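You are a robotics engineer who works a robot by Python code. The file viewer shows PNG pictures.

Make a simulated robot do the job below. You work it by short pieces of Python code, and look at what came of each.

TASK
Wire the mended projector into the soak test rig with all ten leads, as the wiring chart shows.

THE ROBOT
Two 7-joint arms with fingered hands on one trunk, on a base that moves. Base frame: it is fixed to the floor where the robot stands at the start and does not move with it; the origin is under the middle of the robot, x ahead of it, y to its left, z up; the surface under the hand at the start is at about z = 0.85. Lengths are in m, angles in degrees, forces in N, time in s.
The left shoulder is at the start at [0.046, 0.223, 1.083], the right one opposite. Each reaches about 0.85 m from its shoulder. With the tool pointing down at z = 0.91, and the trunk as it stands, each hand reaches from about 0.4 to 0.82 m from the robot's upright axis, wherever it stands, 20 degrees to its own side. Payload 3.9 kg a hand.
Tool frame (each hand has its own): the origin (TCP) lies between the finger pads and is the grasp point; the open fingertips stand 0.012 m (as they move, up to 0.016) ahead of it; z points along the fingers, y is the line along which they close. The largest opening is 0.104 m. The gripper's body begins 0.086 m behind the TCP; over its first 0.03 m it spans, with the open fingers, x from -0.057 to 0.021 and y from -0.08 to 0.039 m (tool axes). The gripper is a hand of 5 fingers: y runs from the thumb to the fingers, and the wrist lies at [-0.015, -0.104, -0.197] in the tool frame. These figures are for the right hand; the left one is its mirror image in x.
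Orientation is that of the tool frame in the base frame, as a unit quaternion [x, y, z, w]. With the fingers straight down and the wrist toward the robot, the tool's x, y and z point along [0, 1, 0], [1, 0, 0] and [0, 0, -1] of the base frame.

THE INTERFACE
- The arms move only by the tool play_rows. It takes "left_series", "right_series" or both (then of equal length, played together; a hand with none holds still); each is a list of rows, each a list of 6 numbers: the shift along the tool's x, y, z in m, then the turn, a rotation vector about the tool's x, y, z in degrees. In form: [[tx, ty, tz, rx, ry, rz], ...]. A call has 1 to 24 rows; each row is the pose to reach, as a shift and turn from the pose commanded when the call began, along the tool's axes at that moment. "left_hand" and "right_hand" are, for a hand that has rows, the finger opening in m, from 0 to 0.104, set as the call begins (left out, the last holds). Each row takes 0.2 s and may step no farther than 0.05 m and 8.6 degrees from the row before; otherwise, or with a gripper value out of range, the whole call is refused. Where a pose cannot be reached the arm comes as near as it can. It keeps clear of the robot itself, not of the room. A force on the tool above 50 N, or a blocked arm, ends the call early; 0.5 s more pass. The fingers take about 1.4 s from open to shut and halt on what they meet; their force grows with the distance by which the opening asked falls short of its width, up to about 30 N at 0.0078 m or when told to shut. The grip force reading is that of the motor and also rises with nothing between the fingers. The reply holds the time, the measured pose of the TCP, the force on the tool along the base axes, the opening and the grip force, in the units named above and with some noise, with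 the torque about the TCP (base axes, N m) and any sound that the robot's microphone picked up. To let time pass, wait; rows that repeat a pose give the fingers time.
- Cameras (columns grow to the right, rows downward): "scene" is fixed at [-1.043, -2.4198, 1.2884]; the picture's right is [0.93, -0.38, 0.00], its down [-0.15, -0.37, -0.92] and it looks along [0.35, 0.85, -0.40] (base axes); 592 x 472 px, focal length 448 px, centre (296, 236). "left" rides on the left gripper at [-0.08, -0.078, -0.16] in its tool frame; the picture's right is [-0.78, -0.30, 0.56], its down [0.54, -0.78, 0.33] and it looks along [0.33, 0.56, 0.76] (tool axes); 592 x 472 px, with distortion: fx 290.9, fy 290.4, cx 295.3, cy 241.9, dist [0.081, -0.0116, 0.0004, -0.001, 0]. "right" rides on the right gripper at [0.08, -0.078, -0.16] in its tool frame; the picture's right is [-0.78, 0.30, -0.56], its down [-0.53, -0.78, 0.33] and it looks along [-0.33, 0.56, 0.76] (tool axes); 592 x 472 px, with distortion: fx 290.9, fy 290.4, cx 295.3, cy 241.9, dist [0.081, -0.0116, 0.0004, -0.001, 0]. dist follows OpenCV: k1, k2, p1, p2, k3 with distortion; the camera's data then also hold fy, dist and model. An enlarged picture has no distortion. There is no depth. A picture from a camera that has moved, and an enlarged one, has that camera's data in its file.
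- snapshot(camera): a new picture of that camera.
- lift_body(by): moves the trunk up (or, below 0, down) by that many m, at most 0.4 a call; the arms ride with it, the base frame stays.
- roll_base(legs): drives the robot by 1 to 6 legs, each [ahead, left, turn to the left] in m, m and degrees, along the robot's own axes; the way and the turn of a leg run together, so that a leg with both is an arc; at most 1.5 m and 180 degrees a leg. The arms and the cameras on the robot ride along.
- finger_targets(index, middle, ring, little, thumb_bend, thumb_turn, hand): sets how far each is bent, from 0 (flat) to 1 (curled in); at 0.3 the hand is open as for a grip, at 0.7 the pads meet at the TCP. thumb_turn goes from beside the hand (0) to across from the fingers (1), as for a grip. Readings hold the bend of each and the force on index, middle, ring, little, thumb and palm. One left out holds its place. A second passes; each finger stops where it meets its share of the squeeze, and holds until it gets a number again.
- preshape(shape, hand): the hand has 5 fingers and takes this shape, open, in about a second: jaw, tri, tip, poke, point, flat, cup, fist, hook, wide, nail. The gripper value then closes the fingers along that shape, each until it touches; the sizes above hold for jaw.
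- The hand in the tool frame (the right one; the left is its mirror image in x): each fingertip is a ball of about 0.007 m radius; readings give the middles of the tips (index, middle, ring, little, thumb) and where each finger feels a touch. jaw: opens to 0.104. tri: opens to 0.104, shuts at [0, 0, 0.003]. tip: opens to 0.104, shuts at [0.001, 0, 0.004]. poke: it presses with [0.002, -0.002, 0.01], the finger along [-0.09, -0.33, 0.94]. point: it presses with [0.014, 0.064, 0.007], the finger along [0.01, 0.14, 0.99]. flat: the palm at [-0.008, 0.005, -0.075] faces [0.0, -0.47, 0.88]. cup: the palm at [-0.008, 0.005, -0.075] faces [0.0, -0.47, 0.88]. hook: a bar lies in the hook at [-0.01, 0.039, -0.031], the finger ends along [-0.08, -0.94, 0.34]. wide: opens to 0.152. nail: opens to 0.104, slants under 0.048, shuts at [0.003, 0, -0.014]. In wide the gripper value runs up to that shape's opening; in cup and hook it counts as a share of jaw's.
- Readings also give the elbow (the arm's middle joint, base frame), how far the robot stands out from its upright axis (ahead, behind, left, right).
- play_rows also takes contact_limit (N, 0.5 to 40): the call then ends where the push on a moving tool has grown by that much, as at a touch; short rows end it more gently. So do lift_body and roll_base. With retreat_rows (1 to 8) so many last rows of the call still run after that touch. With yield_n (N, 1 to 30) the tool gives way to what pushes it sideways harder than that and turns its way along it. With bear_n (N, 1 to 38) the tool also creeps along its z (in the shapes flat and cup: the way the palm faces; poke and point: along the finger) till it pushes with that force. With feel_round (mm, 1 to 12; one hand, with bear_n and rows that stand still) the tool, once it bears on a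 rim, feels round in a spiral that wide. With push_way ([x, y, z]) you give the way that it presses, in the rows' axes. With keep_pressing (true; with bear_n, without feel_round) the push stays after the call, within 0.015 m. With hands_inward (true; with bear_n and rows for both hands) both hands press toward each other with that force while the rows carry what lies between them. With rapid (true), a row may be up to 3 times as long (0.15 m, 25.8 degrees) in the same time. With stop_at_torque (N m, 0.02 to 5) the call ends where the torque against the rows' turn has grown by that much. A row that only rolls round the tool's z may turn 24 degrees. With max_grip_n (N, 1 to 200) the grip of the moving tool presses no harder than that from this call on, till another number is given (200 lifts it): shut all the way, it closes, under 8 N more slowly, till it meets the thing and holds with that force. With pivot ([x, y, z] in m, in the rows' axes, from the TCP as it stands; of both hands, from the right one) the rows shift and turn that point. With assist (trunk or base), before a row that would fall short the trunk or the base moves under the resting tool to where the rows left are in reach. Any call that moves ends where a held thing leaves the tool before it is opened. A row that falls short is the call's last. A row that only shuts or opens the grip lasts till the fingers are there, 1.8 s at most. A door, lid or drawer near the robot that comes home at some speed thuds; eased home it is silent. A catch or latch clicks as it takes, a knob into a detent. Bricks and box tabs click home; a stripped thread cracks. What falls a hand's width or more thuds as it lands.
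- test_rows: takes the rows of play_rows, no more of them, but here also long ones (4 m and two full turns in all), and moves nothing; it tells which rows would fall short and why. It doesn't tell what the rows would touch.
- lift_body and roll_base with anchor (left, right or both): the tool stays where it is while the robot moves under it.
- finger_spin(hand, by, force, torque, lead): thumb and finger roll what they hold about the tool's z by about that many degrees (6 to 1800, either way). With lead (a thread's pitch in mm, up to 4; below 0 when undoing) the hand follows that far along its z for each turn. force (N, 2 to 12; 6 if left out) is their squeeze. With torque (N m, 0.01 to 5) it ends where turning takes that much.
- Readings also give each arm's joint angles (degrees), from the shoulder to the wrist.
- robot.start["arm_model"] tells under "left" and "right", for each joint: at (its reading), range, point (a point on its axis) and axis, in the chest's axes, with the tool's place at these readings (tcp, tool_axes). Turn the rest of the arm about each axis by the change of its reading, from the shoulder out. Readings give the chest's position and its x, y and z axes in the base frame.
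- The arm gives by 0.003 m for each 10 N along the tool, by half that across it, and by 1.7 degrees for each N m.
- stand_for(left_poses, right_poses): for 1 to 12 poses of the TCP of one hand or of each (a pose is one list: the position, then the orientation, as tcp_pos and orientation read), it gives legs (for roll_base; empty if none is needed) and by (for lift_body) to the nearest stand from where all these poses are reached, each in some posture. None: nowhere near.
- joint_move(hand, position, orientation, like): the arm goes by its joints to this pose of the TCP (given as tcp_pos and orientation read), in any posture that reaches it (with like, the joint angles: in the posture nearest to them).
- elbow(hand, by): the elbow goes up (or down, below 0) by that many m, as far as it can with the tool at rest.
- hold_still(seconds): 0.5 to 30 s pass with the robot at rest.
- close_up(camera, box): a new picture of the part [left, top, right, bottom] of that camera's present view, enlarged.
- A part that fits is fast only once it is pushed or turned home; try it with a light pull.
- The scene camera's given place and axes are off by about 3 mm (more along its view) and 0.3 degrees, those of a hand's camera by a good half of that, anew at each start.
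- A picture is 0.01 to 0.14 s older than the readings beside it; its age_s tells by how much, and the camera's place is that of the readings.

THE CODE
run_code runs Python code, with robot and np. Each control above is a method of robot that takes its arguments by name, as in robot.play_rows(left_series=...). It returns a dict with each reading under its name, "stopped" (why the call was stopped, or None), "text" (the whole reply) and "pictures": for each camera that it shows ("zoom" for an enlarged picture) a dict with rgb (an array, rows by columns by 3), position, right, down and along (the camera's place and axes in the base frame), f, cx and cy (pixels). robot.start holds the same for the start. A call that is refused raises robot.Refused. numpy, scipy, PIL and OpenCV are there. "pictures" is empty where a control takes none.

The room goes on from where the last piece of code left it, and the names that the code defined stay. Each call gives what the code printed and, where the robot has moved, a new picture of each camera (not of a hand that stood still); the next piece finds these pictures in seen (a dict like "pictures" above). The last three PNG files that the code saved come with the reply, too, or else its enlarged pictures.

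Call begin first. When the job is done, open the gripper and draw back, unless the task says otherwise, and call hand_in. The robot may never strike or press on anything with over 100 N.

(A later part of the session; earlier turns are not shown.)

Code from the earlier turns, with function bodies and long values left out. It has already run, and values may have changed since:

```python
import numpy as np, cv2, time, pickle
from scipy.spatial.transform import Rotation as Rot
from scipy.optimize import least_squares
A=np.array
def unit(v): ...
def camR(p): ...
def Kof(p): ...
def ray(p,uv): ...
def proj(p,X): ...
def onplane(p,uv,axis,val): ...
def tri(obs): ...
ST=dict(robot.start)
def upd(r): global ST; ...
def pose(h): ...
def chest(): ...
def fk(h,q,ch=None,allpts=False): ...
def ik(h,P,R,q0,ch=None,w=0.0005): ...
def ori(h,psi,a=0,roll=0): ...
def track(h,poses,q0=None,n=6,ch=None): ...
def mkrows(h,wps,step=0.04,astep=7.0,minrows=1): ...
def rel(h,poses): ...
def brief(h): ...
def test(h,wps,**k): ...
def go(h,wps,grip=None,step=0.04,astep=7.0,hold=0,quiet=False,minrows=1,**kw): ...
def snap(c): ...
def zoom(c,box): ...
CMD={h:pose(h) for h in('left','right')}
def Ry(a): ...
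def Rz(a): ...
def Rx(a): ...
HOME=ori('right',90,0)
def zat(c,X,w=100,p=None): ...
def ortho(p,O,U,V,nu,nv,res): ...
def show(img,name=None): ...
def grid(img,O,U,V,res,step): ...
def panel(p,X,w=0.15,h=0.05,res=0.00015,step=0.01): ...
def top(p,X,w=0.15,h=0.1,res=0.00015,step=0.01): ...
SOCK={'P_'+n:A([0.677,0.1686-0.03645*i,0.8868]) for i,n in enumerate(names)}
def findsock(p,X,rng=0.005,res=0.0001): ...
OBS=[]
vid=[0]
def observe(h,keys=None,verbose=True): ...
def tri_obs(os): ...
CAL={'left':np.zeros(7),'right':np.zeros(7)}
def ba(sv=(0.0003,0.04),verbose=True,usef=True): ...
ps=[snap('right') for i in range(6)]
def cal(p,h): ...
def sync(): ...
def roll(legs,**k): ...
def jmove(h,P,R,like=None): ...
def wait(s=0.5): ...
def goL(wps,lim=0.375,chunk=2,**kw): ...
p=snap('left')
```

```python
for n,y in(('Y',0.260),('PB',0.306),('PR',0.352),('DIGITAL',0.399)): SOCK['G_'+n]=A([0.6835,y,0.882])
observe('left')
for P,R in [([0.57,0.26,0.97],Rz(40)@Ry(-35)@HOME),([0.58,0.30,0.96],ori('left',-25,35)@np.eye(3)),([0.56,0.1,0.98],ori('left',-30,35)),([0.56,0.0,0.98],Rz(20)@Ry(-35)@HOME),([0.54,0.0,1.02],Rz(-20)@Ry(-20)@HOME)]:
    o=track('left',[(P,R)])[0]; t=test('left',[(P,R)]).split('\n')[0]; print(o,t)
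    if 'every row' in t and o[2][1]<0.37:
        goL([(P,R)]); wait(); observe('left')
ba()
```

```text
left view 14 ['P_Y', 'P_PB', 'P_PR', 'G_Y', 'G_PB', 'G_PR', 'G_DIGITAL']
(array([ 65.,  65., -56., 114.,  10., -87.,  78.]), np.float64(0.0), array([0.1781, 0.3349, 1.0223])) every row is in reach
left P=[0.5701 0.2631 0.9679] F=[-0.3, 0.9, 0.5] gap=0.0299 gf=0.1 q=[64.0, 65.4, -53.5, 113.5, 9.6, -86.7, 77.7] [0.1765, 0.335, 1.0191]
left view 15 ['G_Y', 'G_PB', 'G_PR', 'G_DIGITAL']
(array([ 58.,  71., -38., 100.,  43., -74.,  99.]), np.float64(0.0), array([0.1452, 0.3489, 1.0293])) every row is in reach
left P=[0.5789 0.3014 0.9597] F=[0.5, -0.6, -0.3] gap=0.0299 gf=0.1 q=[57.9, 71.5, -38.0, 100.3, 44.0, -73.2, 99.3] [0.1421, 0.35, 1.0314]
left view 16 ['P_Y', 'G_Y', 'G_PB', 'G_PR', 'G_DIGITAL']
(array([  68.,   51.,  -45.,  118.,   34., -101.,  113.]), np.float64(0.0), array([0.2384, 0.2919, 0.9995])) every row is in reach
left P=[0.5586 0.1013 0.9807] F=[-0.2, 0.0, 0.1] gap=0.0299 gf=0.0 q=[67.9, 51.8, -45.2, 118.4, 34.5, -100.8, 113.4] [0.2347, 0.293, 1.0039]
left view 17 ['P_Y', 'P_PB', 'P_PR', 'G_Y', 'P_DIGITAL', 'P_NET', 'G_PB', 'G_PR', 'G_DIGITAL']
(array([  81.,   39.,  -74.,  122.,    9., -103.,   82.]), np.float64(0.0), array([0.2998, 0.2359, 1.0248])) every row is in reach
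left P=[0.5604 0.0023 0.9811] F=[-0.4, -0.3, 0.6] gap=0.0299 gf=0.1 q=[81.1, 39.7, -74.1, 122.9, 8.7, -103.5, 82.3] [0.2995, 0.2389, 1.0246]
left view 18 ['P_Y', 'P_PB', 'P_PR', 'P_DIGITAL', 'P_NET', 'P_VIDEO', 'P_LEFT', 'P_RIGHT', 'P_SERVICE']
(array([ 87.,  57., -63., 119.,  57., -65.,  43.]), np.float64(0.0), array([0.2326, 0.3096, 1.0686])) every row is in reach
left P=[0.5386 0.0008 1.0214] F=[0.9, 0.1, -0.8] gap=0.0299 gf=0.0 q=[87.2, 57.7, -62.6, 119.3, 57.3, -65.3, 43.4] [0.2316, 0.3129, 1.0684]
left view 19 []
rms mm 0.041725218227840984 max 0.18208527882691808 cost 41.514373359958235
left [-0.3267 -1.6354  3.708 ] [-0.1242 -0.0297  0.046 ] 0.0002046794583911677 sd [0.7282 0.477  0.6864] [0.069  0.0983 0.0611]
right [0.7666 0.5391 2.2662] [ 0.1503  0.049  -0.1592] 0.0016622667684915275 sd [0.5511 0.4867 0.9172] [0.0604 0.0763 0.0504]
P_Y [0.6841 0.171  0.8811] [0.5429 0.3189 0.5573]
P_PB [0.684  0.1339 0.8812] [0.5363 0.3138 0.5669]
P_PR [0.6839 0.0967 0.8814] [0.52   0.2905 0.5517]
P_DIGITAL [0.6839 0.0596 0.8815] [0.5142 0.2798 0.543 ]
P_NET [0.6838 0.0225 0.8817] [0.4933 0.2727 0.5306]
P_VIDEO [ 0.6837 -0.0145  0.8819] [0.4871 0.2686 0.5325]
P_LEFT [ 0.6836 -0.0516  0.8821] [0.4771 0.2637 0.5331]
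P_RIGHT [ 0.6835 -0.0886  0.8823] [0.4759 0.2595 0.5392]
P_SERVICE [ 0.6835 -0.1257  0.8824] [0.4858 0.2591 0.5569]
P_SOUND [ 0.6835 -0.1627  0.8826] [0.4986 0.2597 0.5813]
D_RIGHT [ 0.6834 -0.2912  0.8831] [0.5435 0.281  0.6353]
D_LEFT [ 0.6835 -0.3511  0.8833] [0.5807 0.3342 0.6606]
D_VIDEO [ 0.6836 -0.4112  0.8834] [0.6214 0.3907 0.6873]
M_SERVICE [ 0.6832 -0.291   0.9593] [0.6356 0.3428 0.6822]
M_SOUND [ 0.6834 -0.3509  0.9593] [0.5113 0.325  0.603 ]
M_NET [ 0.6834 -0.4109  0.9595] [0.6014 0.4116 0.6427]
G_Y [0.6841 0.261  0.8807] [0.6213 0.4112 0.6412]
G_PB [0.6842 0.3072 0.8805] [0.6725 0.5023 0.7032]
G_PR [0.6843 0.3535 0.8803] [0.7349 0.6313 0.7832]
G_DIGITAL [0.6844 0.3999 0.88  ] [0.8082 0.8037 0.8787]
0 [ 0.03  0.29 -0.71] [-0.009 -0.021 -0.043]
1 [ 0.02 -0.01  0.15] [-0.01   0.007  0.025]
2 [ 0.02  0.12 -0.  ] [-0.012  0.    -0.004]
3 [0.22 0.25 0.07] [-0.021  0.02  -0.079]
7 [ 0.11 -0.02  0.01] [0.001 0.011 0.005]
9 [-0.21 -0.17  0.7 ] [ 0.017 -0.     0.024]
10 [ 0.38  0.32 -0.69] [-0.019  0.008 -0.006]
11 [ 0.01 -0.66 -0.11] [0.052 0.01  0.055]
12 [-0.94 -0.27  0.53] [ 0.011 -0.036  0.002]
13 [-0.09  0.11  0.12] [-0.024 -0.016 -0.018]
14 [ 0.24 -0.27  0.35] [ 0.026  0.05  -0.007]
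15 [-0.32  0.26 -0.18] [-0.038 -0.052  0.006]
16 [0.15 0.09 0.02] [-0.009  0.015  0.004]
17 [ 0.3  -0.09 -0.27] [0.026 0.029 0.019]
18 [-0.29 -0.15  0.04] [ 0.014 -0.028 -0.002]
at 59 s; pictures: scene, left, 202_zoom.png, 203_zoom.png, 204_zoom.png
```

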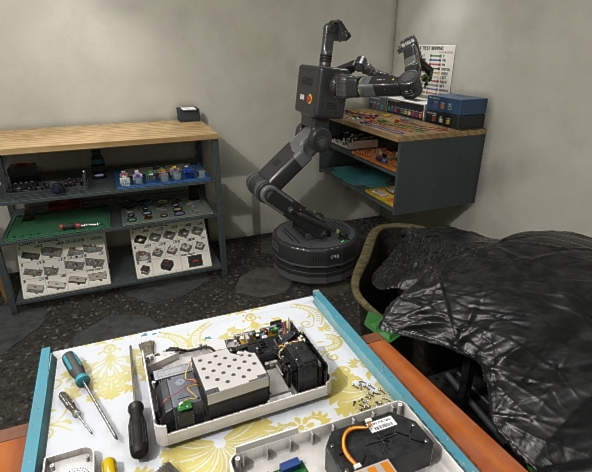

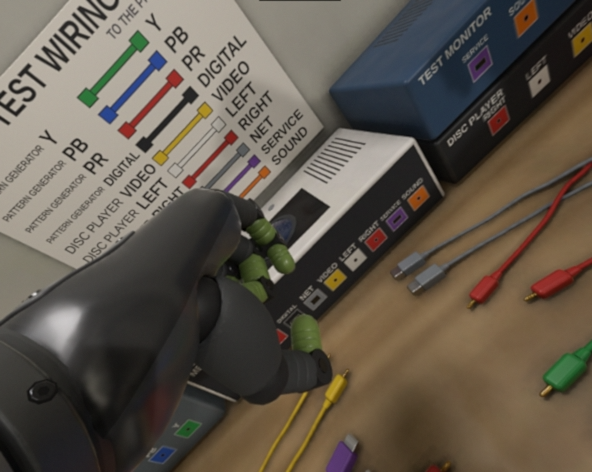

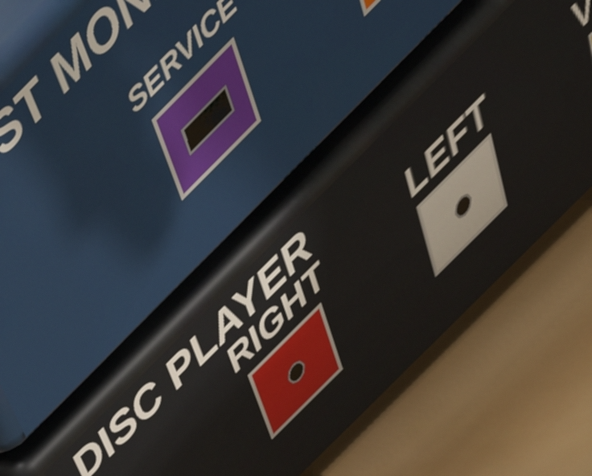

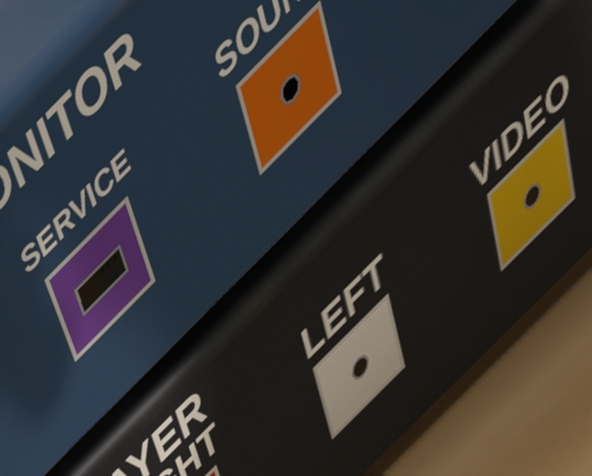

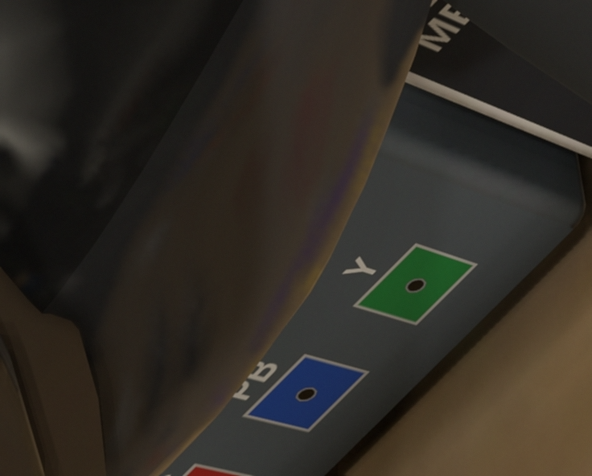

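```python
def observe(h,keys=None,verbose=True):
    p=cal(snap(h),h); todo=[]; vid[0]+=1
    for n,X in SOCK.items():
        if keys and n not in keys: continue
        if (X-p['position'])@p['along']<0.08: continue
        u,v=proj(p,X)
        if 15<u<577 and 15<v<457: todo.append(n)
    got=[]
    while todo:
        n=todo[0]; X=SOCK[n]
        uv=proj(p,X); near=[m for m in todo if np.abs(proj(p,SOCK[m])-uv).max()<50]
        Xc=np.mean([SOCK[m] for m in near],0)
        z0=zat(h,Xc,130,p); z=cal(z0,h)
        for m in near:
            todo.remove(m); o=findsock(z,SOCK[m])
            if o and o[1]>0.75:
                uv=proj(z,o[0]); d=unit([(uv[0]-z0['cx'])/z0['f'],(uv[1]-z0['cy'])/z0['f'],1])
                OBS.append(dict(h=h,n=m,v=vid[0],pos=A(z0['position']),R=camR(z0),dirc=d,s=o[1])); got.append(m)
    if verbose: print(h,'view',vid[0],got)
def ba(sv=(0.0004,0.04),verbose=True):
    ns=list(SOCK); os=OBS; vs=sorted({o['v'] for o in os})
    ni=A([ns.index(o['n']) for o in os]); vi=A([vs.index(o['v']) for o in os]); hi=A([o['h']=='right' for o in os]).astype(int)
    pos=A([o['pos'] for o in os]); Rs=A([o['R'] for o in os]); dc=A([o['dirc'] for o in os]); m=dc[:,:2]/dc[:,2:]
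    x0=np.r_[CAL['left'],CAL['right'],np.concatenate([SOCK[n] for n in ns]),np.zeros(6*len(vs))]
    low=A([n[0]!='M' for n in ns])
    def res(x,raw=False):
        c=x[:14].reshape(2,7); X=x[14:14+3*len(ns)].reshape(-1,3); V=x[14+3*len(ns):].reshape(-1,6)
        Xc=np.einsum('nji,nj->ni',Rs,X[ni]-pos)-c[hi,:3]-V[vi,:3]
        Xc=Rot.from_rotvec(c[hi,3:6]+V[vi,3:]).inv().apply(Xc)
        e=(Xc[:,:2]/Xc[:,2:]*(1+c[hi,6:7])-m)*Xc[:,2:]
        if raw: return e,V
        return np.r_[e.ravel()/0.0001,(c[:,:3]/0.002).ravel(),(c[:,3:6]/0.004).ravel(),c[:,6]/0.002,(V[:,:3]/sv[0]).ravel(),(V[:,3:]/np.radians(sv[1])).ravel(),(X[low,2]-X[low,2].mean())/0.00005,(X[:,0]-X[:,0].mean())/0.0003]
    s=least_squares(res,x0,x_scale=1e-3)
    e,V=res(s.x,True); cov=np.linalg.inv(s.jac.T@s.jac); sd=np.sqrt(np.diag(cov))
    CAL['left'],CAL['right']=s.x[:7].copy(),s.x[7:14].copy()
    for i,n in enumerate(ns): SOCK[n]=s.x[14+3*i:17+3*i].copy()
    if verbose:
        print('rms mm',np.sqrt((e**2).mean())*1000,'max',np.abs(e).max()*1000,'cost',s.cost)
        for k,h in enumerate(('left','right')): print(h,CAL[h][:3]*1000,np.degrees(CAL[h][3:6]),CAL[h][6],'sd',sd[7*k:7*k+3]*1000,np.degrees(sd[7*k+3:7*k+6]))
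        for i,n in enumerate(ns): print(n,SOCK[n],sd[14+3*i:17+3*i].round(4)*1000)
        print('view errs',np.sqrt((V[:,:3]**2).mean())*1000,np.degrees(np.sqrt((V[:,3:]**2).mean())))
observe('left'); observe('right'); ba()
def S(h): return cal(snap(h),h)
def ZA(h,X,w=100,p=None): 
    if h=='scene': return zat(h,X,w)
    return cal(zat(h,X,w,p or S(h)),h)
z=ZA('left',[0.63,-0.08,0.857],110); show(z['rgb'])
z=ZA('left',[0.60,0.06,0.857],110); show(z['rgb'])
z=ZA('left',[0.46,-0.08,0.857],110); show(z['rgb'])
```

```text
left view 20 ['P_NET', 'P_VIDEO', 'P_LEFT', 'P_RIGHT', 'P_SERVICE', 'P_SOUND', 'D_RIGHT', 'D_LEFT', 'M_SERVICE', 'G_PB']
right view 21 ['P_SERVICE', 'P_SOUND', 'D_RIGHT', 'D_LEFT', 'M_SOUND']
rms mm 0.023495914182798037 max 0.09802803021213667 cost 62.51741910859068
left [-0.4973 -1.9413  2.4365] [-0.0964 -0.1973  0.1382] 0.0006144657968806948 sd [0.477  0.3384 0.5339] [0.0396 0.0512 0.0293]
right [1.1465 0.9452 1.6073] [ 0.1448  0.0164 -0.0158] 0.0007820945427238263 sd [0.4141 0.3436 0.662 ] [0.0395 0.0449 0.0215]
P_Y [0.6831 0.171  0.8826] [0.4 0.3 0.5]
P_PB [0.6831 0.134  0.8826] [0.4 0.3 0.5]
P_PR [0.6831 0.0969 0.8826] [0.4 0.3 0.5]
P_DIGITAL [0.6831 0.0598 0.8826] [0.4 0.2 0.5]
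P_NET [0.6831 0.0227 0.8826] [0.4 0.2 0.5]
P_VIDEO [ 0.6831 -0.0142  0.8826] [0.4 0.2 0.5]
P_LEFT [ 0.6831 -0.0513  0.8826] [0.4 0.2 0.5]
P_RIGHT [ 0.6831 -0.0884  0.8826] [0.4 0.2 0.5]
P_SERVICE [ 0.6831 -0.1255  0.8826] [0.4 0.2 0.5]
P_SOUND [ 0.6831 -0.1626  0.8826] [0.4 0.2 0.5]
D_RIGHT [ 0.6832 -0.2915  0.8826] [0.4 0.3 0.5]
D_LEFT [ 0.6832 -0.3517  0.8826] [0.4 0.3 0.5]
D_VIDEO [ 0.6832 -0.4119  0.8826] [0.4 0.4 0.5]
M_SERVICE [ 0.683  -0.2914  0.9589] [0.4 0.3 0.5]
M_SOUND [ 0.6832 -0.3516  0.9589] [0.4 0.3 0.5]
M_NET [ 0.683  -0.4118  0.959 ] [0.4 0.4 0.5]
G_Y [0.6831 0.2607 0.8826] [0.4 0.4 0.5]
G_PB [0.6831 0.3067 0.8826] [0.4 0.4 0.5]
G_PR [0.6831 0.3528 0.8826] [0.4 0.5 0.5]
G_DIGITAL [0.6831 0.3988 0.8826] [0.4 0.5 0.5]
view errs 0.4845075475295685 0.03049866416998047
at 59 s; pictures: v0007.png, v0008.png, v0009.png
```

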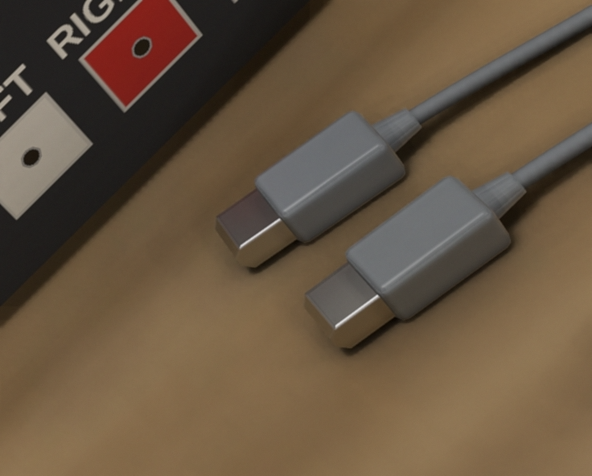

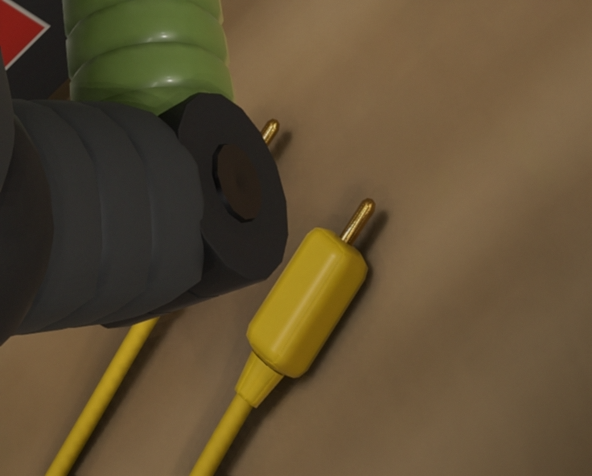

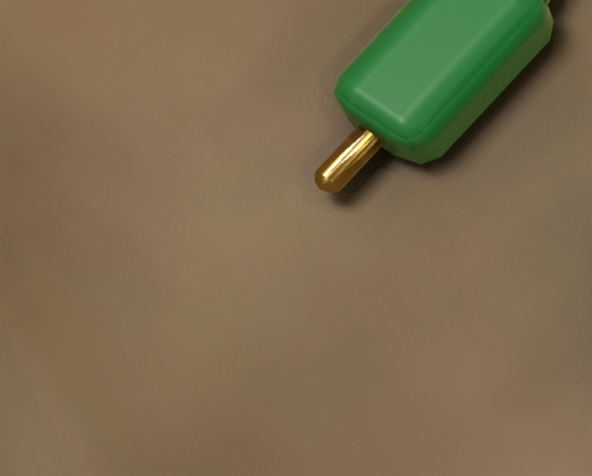

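```python
goL([([0.50,0.13,1.06],Ry(-5)@HOME)]); wait()
pL=S('left')
go('right',[([0.45,-0.25,1.06],Ry(5)@HOME)]); wait()
pR=S('right')
show(top(pL,[0.49,0.15,0.855],0.7,0.45,0.0007,0.05)); show(top(pR,[0.49,-0.2,0.855],0.7,0.45,0.0007,0.05))
```

```text
left P=[0.4974 0.1321 1.0617] F=[0.2, -0.1, 0.6] gap=0.0299 gf=0.1 q=[98.2, 66.5, -60.2, 112.8, 73.0, -88.0, 42.6] [0.1919, 0.3394, 1.1029]
right P=[ 0.4479 -0.2459  1.0607] F=[-0.9, 0.4, -0.3] gap=0.0274 gf=0.1 q=[113.1, 30.2, -75.3, 111.9, -100.4, 101.2, -101.1]
at 64 s; pictures: scene, right, left, v0010.png, v0011.png
```

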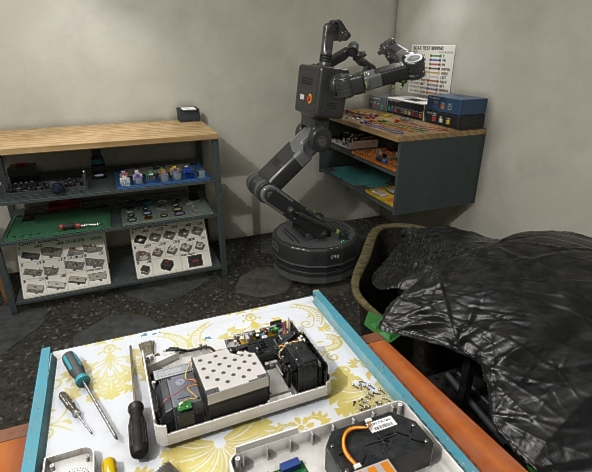

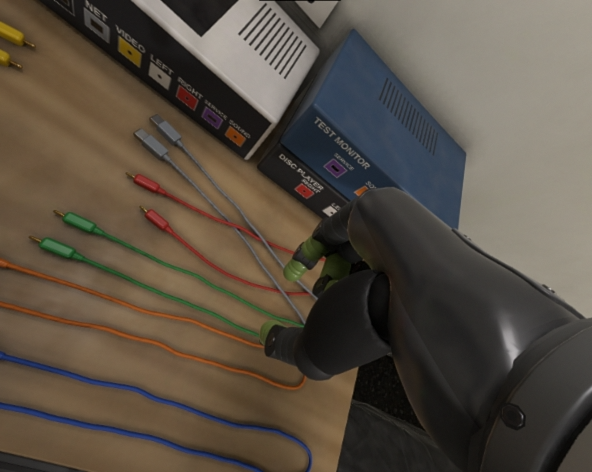

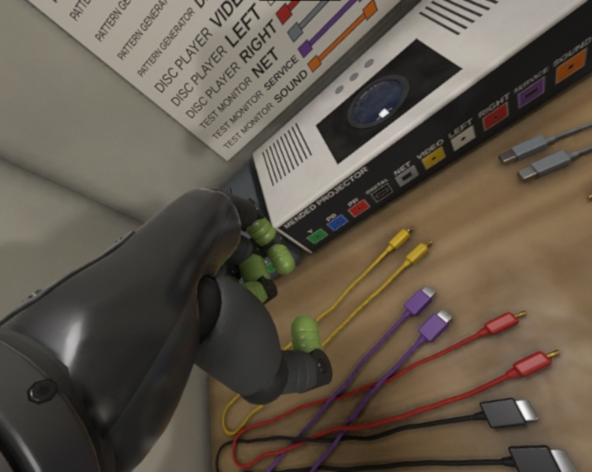

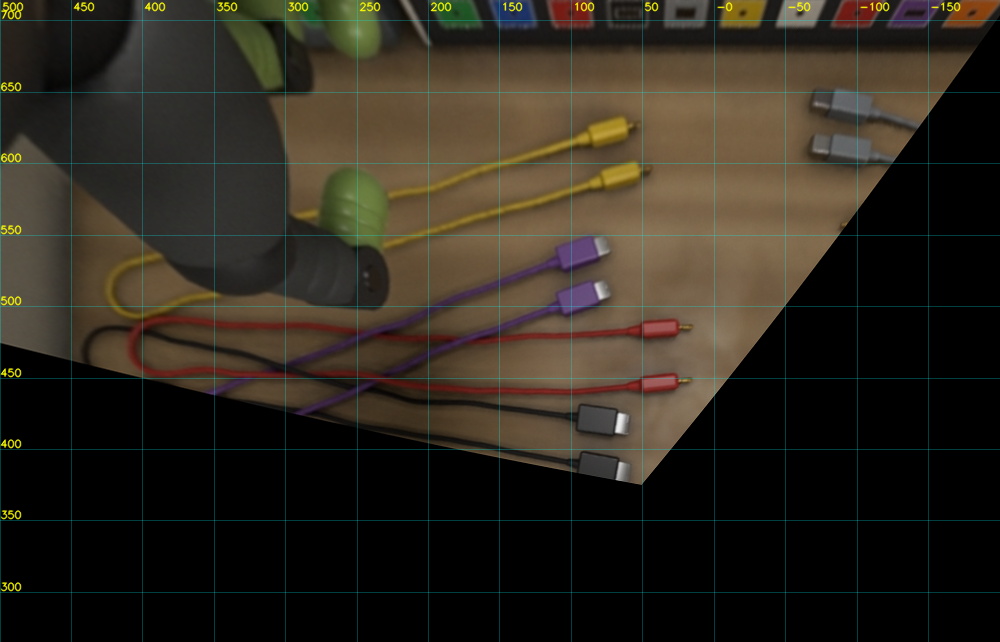

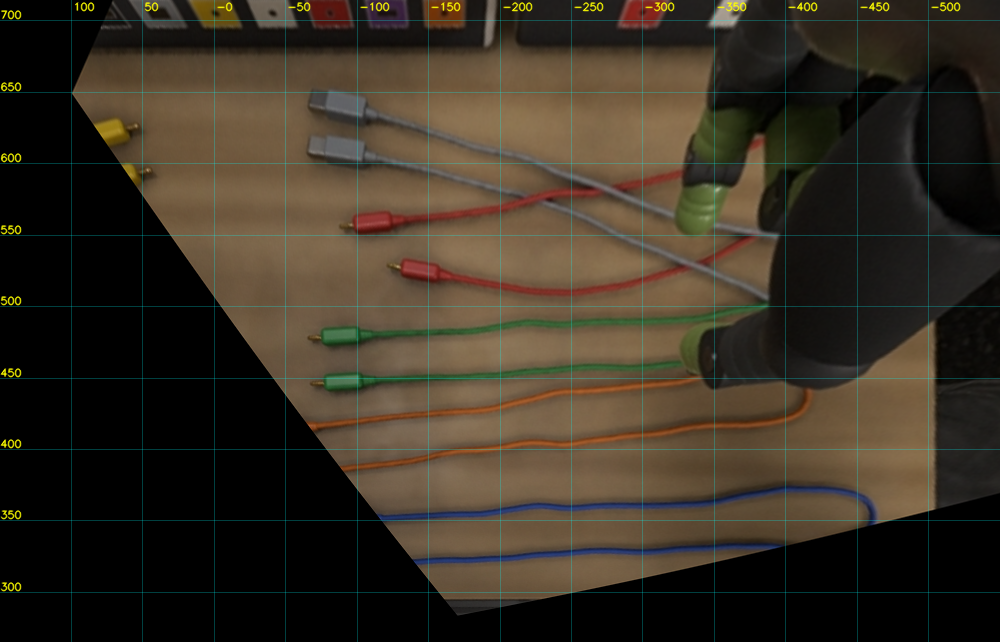

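```python
def topz(h,X,w=0.07,hh=0.055,res=0.00014,px=None,p=None,step=0.01):
    p=p or S(h); d=np.linalg.norm(A(X)-p['position'])
    px=px or max(100,1.3*w/d*291)
    z=ZA(h,X,px,p); return top(z,X,w,hh,res,step)
a=[topz('left',[0.465,0.04,0.856],p=pL),topz('left',[0.525,0.09,0.854],p=pL),topz('left',[0.405,0.08,0.854],p=pL),topz('right',[0.625,-0.09,0.856],p=pR),topz('right',[0.463,-0.09,0.856],p=pR),topz('left',[0.625,-0.09,0.856],p=pL)]
show(np.vstack([np.hstack(a[:2]),np.hstack(a[2:4]),np.hstack(a[4:])]))
show(ZA('right',[0.56,-0.28,0.855],140,pR)['rgb'])
show(ZA('left',[0.46,0.28,0.855],220,pL)['rgb'])
```

```text
at 64 s; pictures: v0012.png, v0013.png, v0014.png
```

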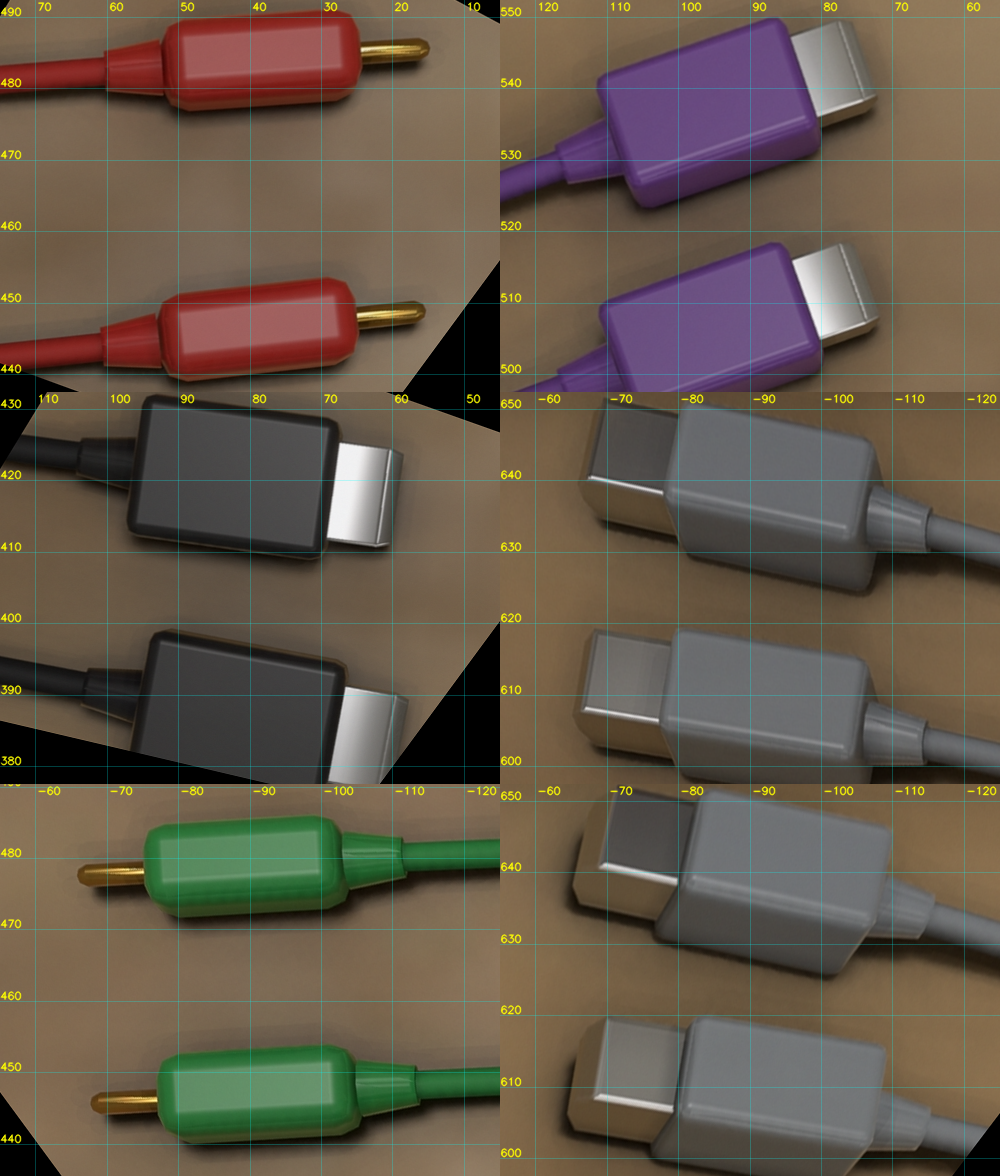

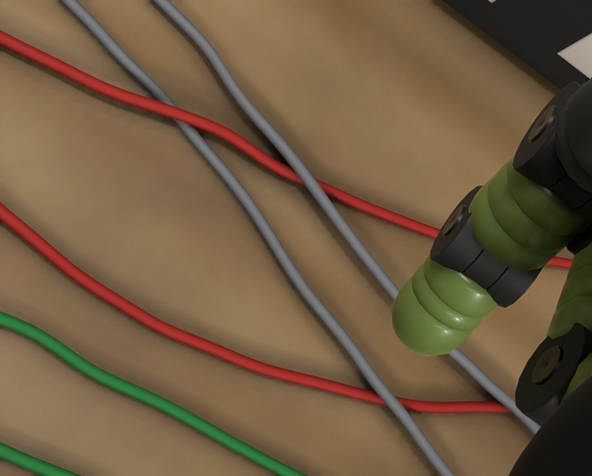

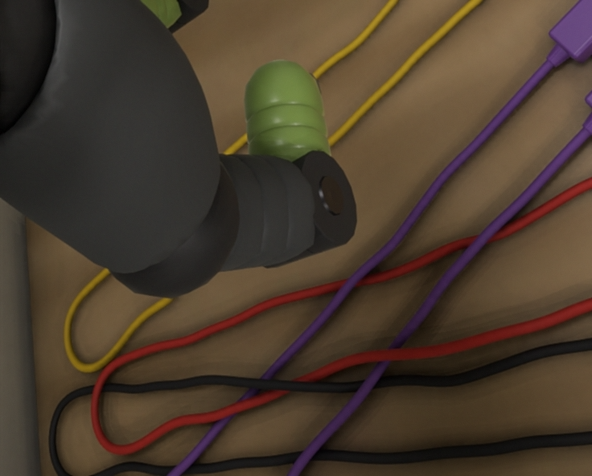

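```python
print(pL['position'],pR['position'])
print(ST['left_fingertips'],ST['left_finger_gap'],ST['right_fingertips'],ST['right_finger_gap'])
a=[topz('left',[0.61,0.065,0.856],p=pL),topz('right',[0.61,0.065,0.856],p=pR),topz('right',[0.54,-0.125,0.856],0.07*2,0.07,p=pR)]
show(np.vstack([np.hstack(a[:2]),a[2]]))
```

```text
[0.4099 0.0522 1.212 ] [ 0.384  -0.1685  1.2255]
[[-0.0015, 0.0225, -0.0144], [0.0088, -0.0045, -0.0467], [0.0254, -0.0072, -0.0547], [0.0355, -0.0076, -0.0619], [-0.0022, -0.0234, -0.0152]] 0.0299 [[-0.0002, 0.0223, 0.0042], [-0.0086, -0.0041, -0.0475], [-0.0255, -0.0069, -0.0563], [-0.0361, -0.0085, -0.0623], [0.0007, -0.0229, 0.0024]] 0.0274
at 64 s; pictures: v0015.png
```

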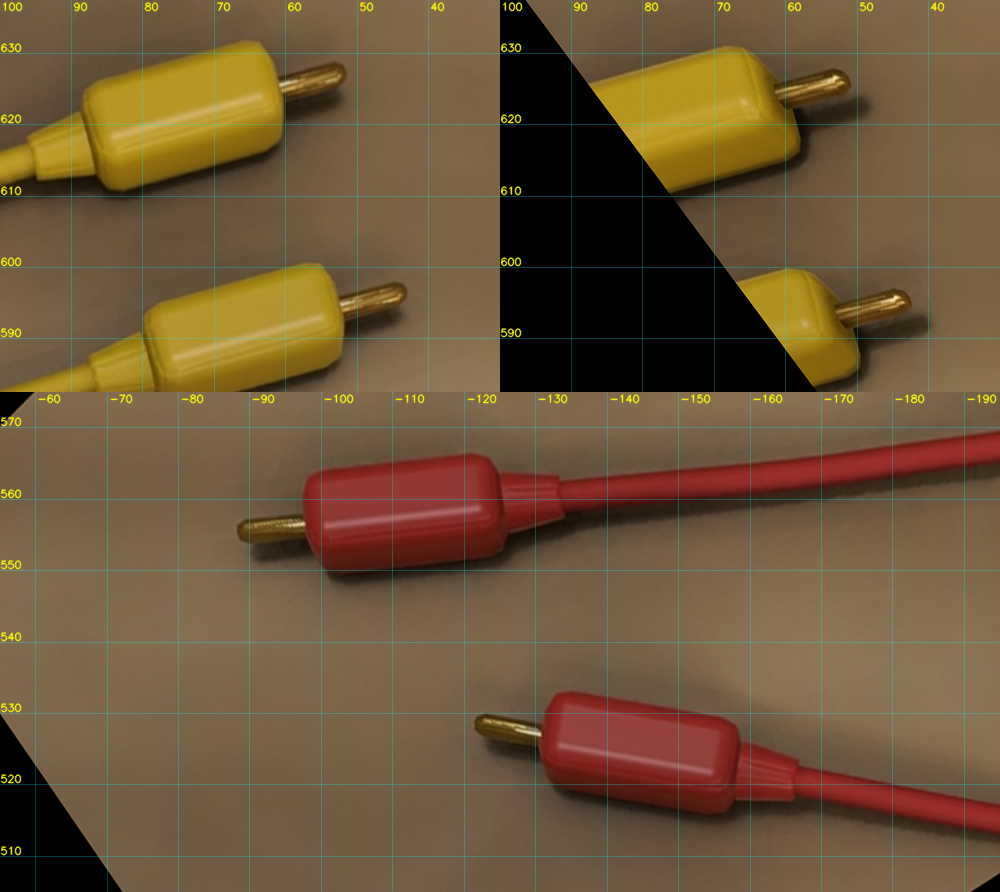

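```python
DIM={'rca':dict(L=0.027,W=0.012,H=0.012,nl=0.010,nw=0.0032,nh=0.0032),
     'jack':dict(L=0.027,W=0.012,H=0.012,nl=0.014,nw=0.0035,nh=0.0035),
     'net':dict(L=0.027,W=0.015,H=0.013,nl=0.0125,nw=0.0117,nh=0.008),
     'usb':dict(L=0.027,W=0.017,H=0.009,nl=0.010,nw=0.012,nh=0.0045),
     'hdmi':dict(L=0.027,W=0.020,H=0.010,nl=0.010,nw=0.014,nh=0.0046)}
ZT=0.8495
def dirv(psi): return A([np.cos(np.radians(psi)),np.sin(np.radians(psi)),0])
def mid(h):
    f=A(ST[h+'_fingertips']); return (f[0]+f[4])/2
def plug_from(tip,tail,kind,z=None):
    D=DIM[kind]; tip=A(tip)/1000; tail=A(tail)/1000; d=tip-tail; psi=np.degrees(np.arctan2(d[1],d[0]))
    c=np.r_[tip,z or ZT+D['H']/2]-dirv(psi)*(D['L']/2+D['nl'])
    return c,psi
def wire(kind):
    D=DIM[kind]; segs=[]
    for x0,x1,w,hh in((-D['L']/2,D['L']/2,D['W']/2,D['H']/2),(D['L']/2,D['L']/2+D['nl'],D['nw']/2,D['nh']/2)):
        cs=[(w,hh),(-w,hh),(-w,-hh),(w,-hh)]
        for i in range(4):
            a,b=cs[i],cs[(i+1)%4]
            segs+=[((x0,*a),(x1,*a)),((x0,*a),(x0,*b)),((x1,*a),(x1,*b))]
    return A(segs)
def overlay(p,kind,C,R,img=None,col=(0,255,255),scale=1):
    img=(p['rgb'] if img is None else img).copy(); ov=img.copy()
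    for s in wire(kind):
        uv=proj(p,C+s@R.T)*scale
        cv2.line(ov,tuple(int(v) for v in uv[0]*16),tuple(int(v) for v in uv[1]*16),col,1,cv2.LINE_AA,4)
    return cv2.addWeighted(ov,.55,img,.45,0)
def hover(h,c,psi,a=35,dz=0.03,back=0.001):
    R=ori(h,psi,a); X=A([c[0],c[1],ZT+0.0075+dz])-dirv(psi)*back
    return X-R@mid(h),R
c,psi=plug_from((528.5,-121.5),(520.6,-166.5),'rca'); print(c,psi)
P,R=hover('right',c,psi,dz=0.06)
print(test('right',[(P,R),hover('right',c,psi,dz=0)])); print(track('right',[(P,R),hover('right',c,psi,dz=0),([0.62,-0.29,0.885],ori('right',0,35)),([0.667,-0.29,0.885],ori('right',0,35))]))
go('right',[(P,R),hover('right',c,psi,dz=0.025)],grip=0.028); wait()
z=ZA('right',c,130); show(overlay(z,'rca',c,Rz(psi)))
z=ZA('scene',c+[0,0,0.04],100); 
z=ZA('left',c+[0,0,0.03],130); show(z['rgb'])
```

```text
[ 0.5244 -0.1446  0.8555] 80.04287227809232
every row is in reach
right fingertips at the last pose, as now bent (base frame): [[0.546, -0.147, 0.857], [0.514, -0.178, 0.894], [0.508, -0.195, 0.892], [0.505, -0.208, 0.89], [0.502, -0.139, 0.858]]
[(array([  85.,   30.,  -80.,  112., -139.,   69.,  -72.]), np.float64(0.0), array([ 0.3321, -0.5463,  1.035 ])), (array([  78.,   30.,  -83.,  110., -147.,   64.,  -70.]), np.float64(0.0), array([ 0.3236, -0.5465,  1.0024])), (array([  85.,   13.,  -83.,   82., -147.,  114.,  -22.]), np.float64(0.0), array([ 0.3605, -0.4573,  1.0296])), (array([  87.,    9.,  -84.,   68., -148.,  106.,  -27.]), np.float64(0.0), array([ 0.3655, -0.4322,  1.0383]))]
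right P=[ 0.526  -0.1458  0.885 ] F=[0.1, -0.2, -0.2] gap=0.0264 gf=0.1 q=[81.7, 29.5, -82.5, 111.2, -143.4, 66.5, -70.3]
at 67 s; pictures: scene, right, v0016.png, v0017.png
```

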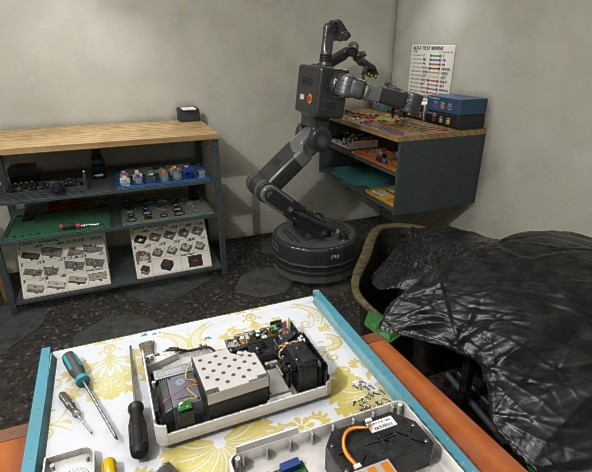

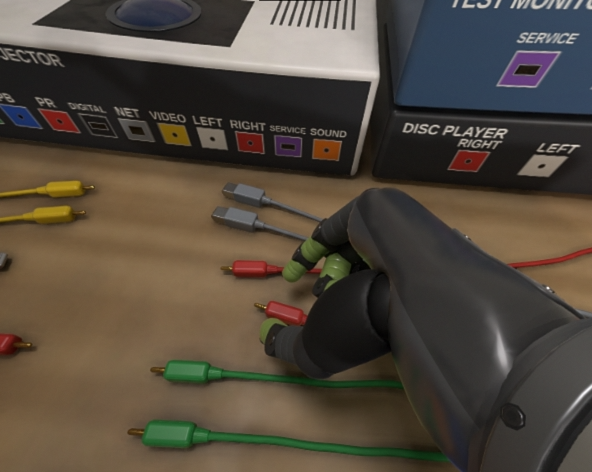

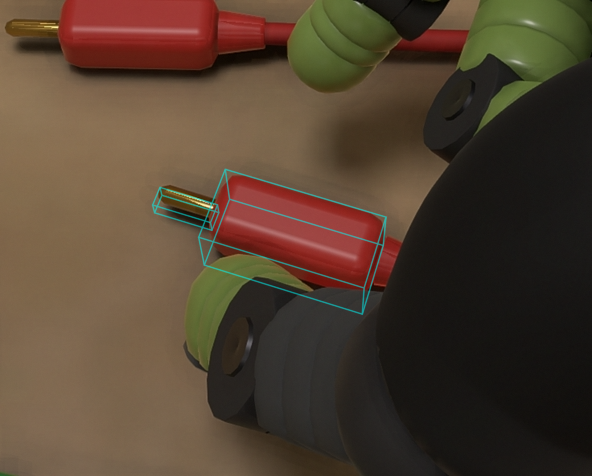

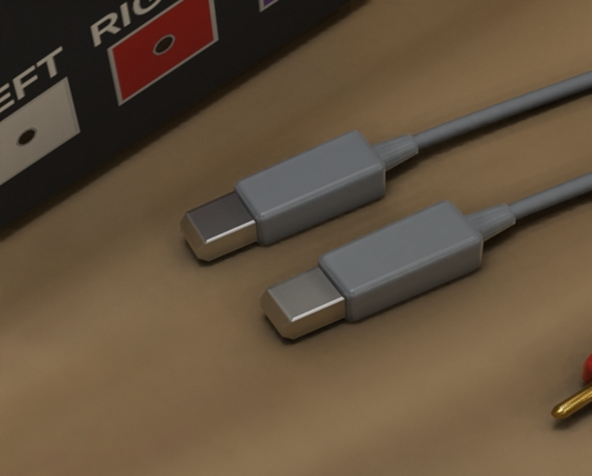

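```python
c=c+A([0.0005,-0.0003,0])
go('right',[hover('right',c,psi,dz=0.02)],grip=0.023,hold=2)
print(ST['right_fingertips'])
r=go('right',[hover('right',c,psi,dz=-0.004)],step=0.003,contact_limit=2.0)
P,R=pose('right'); f=A(ST['right_fingertips']); print('tips',P+f@R.T); print(r['text'])
z=ZA('right',c,110); show(overlay(z,'rca',c,Rz(psi)))
```

```text
right P=[ 0.526  -0.1457  0.8816] F=[0.1, -0.1, -0.2] gap=0.0208 gf=0.1 q=[81.2, 29.6, -82.8, 111.0, -144.0, 66.1, -70.2]
[[-0.0002, 0.0182, 0.0041], [-0.0086, -0.0041, -0.0475], [-0.0253, -0.0067, -0.0556], [-0.0361, -0.0085, -0.0623], [0.0009, -0.0184, 0.003]]
!! stopped: stopped in row 9 (right hand): the force on the tool changed by as much as was asked; the commanded pose now lies on the row's line, as far along as the tool got err 0.0076 0.2
right P=[ 0.5245 -0.1455  0.8628] F=[0.1, 0.9, 0.4] gap=0.022 gf=0.0 q=[79.3, 29.4, -83.7, 110.2, -146.4, 64.7, -69.7]
tips [[ 0.5428 -0.1465  0.8593]
 [ 0.5146 -0.1785  0.8969]
 [ 0.5088 -0.1961  0.894 ]
 [ 0.5046 -0.2091  0.892 ]
 [ 0.5068 -0.1399  0.8609]]
clock: 70.6
left_tcp_pos: [0.4985, 0.1322, 1.0609]
left_orientation: [0.706, 0.707, 0.03, 0.034]
left_force: [0.3, 0.3, 0.3]
left_torque: [0.0, -0.06, 0.01]
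left_finger_gap: 0.0299
left_gripper_force: 0.1
left_shape: nail
left_bend: [0.7, 0.93, 0.95, 0.96, 0.5, 1.0]
left_finger forces: [0.1, 0.0, 0.0, 0.0, 0.1, 0.1]
left_fingertips: [[-0.0015, 0.0225, -0.0144], [0.0088, -0.0045, -0.0467], [0.0254, -0.0072, -0.0547], [0.0355, -0.0076, -0.0619], [-0.0022, -0.0234, -0.0152]]
left_joint angles: [98.8, 66.8, -61.8, 113.0, 72.9, -87.1, 42.9]
left_elbow: [0.1864, 0.3392, 1.1076]
right_tcp_pos: [0.5245, -0.1455, 0.8628]
right_orientation: [0.731, 0.613, 0.229, -0.193]
right_force: [0.1, 0.9, 0.4]
right_torque: [0.03, 0.0, -0.02]
right_finger_gap: 0.022
right_gripper_force: 0.0
right_shape: tip
right_bend: [0.61, 0.93, 0.95, 0.96, 0.61, 1.0]
right_finger forces: [0.1, 0.0, 0.1, 0.0, 0.5, 0.0]
right_fingertips: [[-0.0002, 0.0182, 0.0041], [-0.0086, -0.0041, -0.0475], [-0.0253, -0.0067, -0.0556], [-0.0376, -0.0086, -0.0617], [0.0009, -0.0184, 0.003]]
right_touch: [-, -, -, -, [-0.0052, -0.0209, 0.0107]]
right_joint angles: [79.3, 29.4, -83.7, 110.2, -146.4, 64.7, -69.7]
right_elbow: [0.3258, -0.544, 1.0084]
right joints allow a turn about the tool's z of: [310.0, -170.0]
trunk travel left (down, up): [-0.213, 0.179]
robot x, y, heading: [-0.0016, -0.179, 0.2]
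stands out: [0.567, 0.41, 0.593, 0.429]
chest position: [0.0052, -0.1786, 1.0956]
chest axes: [[0.9932, 0.0014, -0.1165], [-0.0015, 1.0, -0.0012], [0.1165, 0.0014, 0.9932]]
stopped in row 9 (right hand): the force on the tool changed by as much as was asked; the commanded pose now lies on the row's line, as far along as the tool got
at 71 s; pictures: scene, right, v0018.png
```

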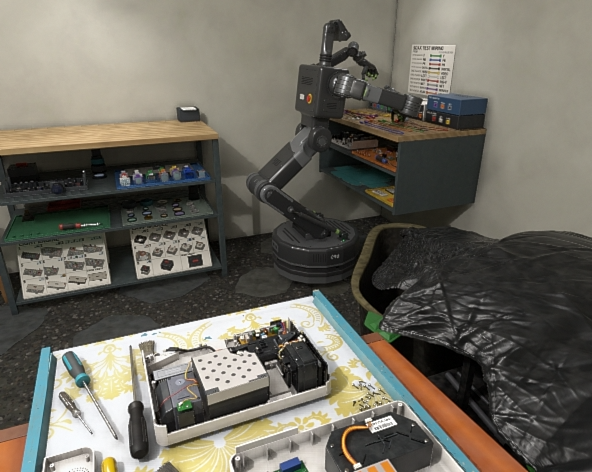

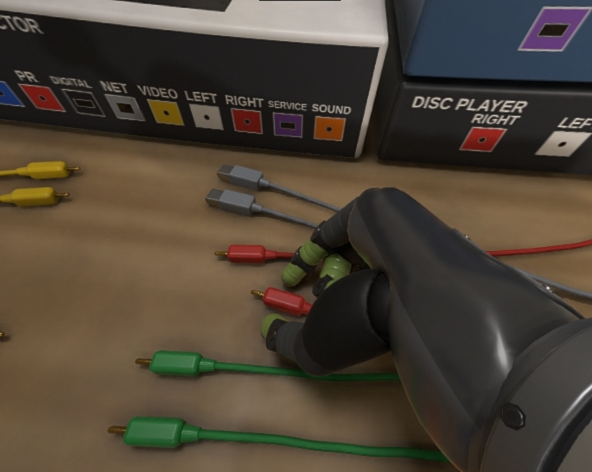

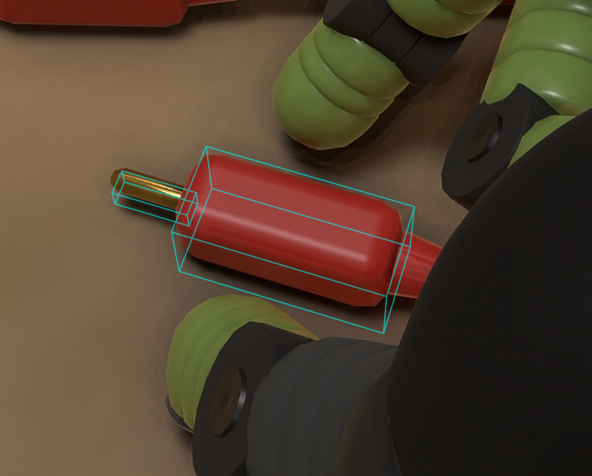

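```python
ZT=0.851
def fing(h):
    P,R=pose(h); f=A(ST[h+'_fingertips']); 
    print('tips tool',f[0],f[4],'base',P+R@f[0],P+R@f[4]); print('touch',ST.get(h+'_touch'),'ff',ST[h+'_finger forces'],'gap',ST[h+'_finger_gap'],'F',ST[h+'_force'])
P,R=CMD['right']
r=go('right',[(P,R)],grip=0.0,max_grip_n=6,hold=2); fing('right')
z1=ZA('right',c,110); show(overlay(z1,'rca',c+[0,0,0.0015],Rz(psi)))
```

```text
right P=[ 0.5257 -0.1451  0.8635] F=[-0.6, -0.4, 0.3] gap=0.0086 gf=2.9 q=[79.3, 29.4, -83.7, 110.3, -146.5, 64.8, -69.6]
tips tool [0.0017 0.0094 0.0036] [ 0.     -0.0138  0.003 ] base [ 0.5356 -0.1433  0.8615] [ 0.5124 -0.141   0.8611]
touch [[0.001, 0.0043, 0.0039], None, None, None, [0.0001, -0.0082, 0.0026]] ff [2.8, 0.1, 0.0, 0.1, 2.6, 0.0] gap 0.0086 F [-0.6, -0.4, 0.3]
at 72 s; pictures: scene, right, v0019.png
```

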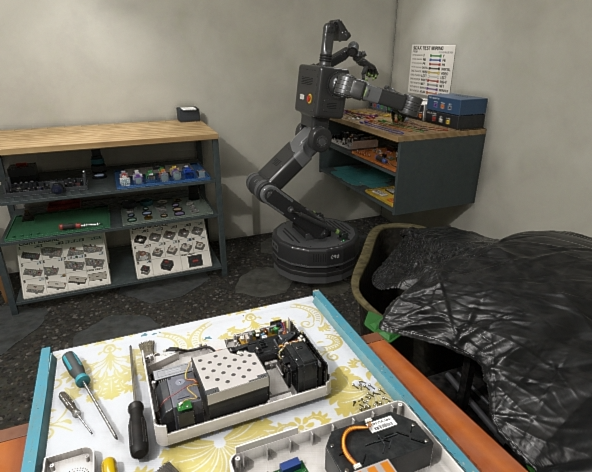

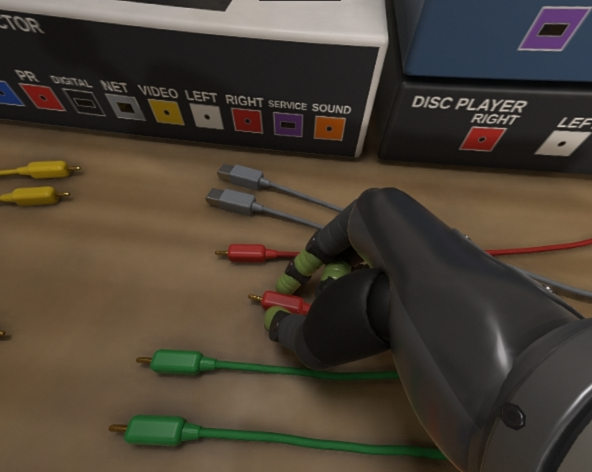

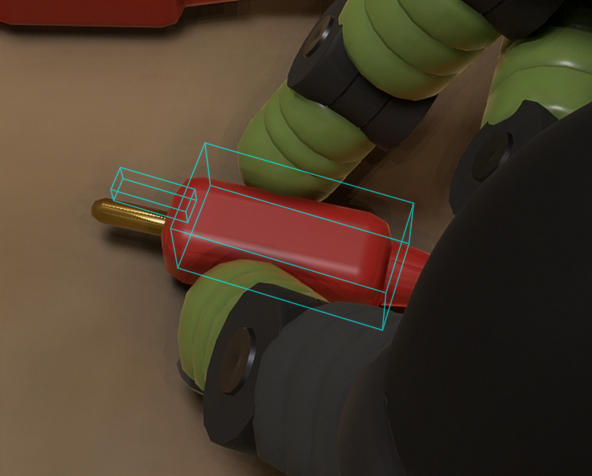

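```python
P,R=CMD['right']
r=go('right',[(P,R)],grip=0.0,max_grip_n=30,hold=3); fing('right')
z1=ZA('right',c,110); T1=pose('right'); box1=None
im1=top(z1,[c[0],c[1],0.857],0.06,0.04,0.00012)
r=go('right',[(P+[0,0,0.04],R)],step=0.008,hold=2); fing('right')
c2=c+[0,0,0.04+0.0015]
z2=ZA('right',c2,110); im2=top(z2,c2,0.06,0.04,0.00012)
show(np.hstack([im1,im2])); show(z2['rgb'])
print(T1[0],pose('right')[0])
show(ZA('left',c2,110)['rgb'])
```

```text
right P=[ 0.5257 -0.145   0.8636] F=[0.6, -0.5, 0.4] gap=0.0069 gf=13.9 q=[79.3, 29.4, -83.7, 110.3, -146.5, 64.8, -69.6]
tips tool [0.0011 0.0081 0.004 ] [ 0.0002 -0.013   0.0023] base [ 0.5342 -0.1433  0.8609] [ 0.5132 -0.1413  0.8618]
touch [[0.0013, 0.0043, 0.0045], None, None, None, [0.0006, -0.0078, 0.0033]] ff [12.8, 0.0, 0.1, 0.1, 12.8, 0.0] gap 0.0069 F [0.6, -0.5, 0.4]
right P=[ 0.5237 -0.1453  0.9031] F=[0.2, -0.7, -0.2] gap=0.0068 gf=13.3 q=[83.4, 29.5, -81.3, 111.7, -141.1, 68.0, -71.0]
tips tool [0.0011 0.0081 0.004 ] [ 0.0002 -0.013   0.0023] base [ 0.5322 -0.1436  0.9004] [ 0.5112 -0.1416  0.9013]
touch [[0.0006, 0.0046, 0.0042], None, None, None, [0.001, -0.0078, 0.0026]] ff [12.8, 0.0, 0.0, 0.0, 12.9, 0.0] gap 0.0068 F [0.2, -0.7, -0.2]
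[ 0.5257 -0.145   0.8636] [ 0.5237 -0.1453  0.9031]
at 75 s; pictures: scene, right, v0020.png, v0021.png, v0022.png
```

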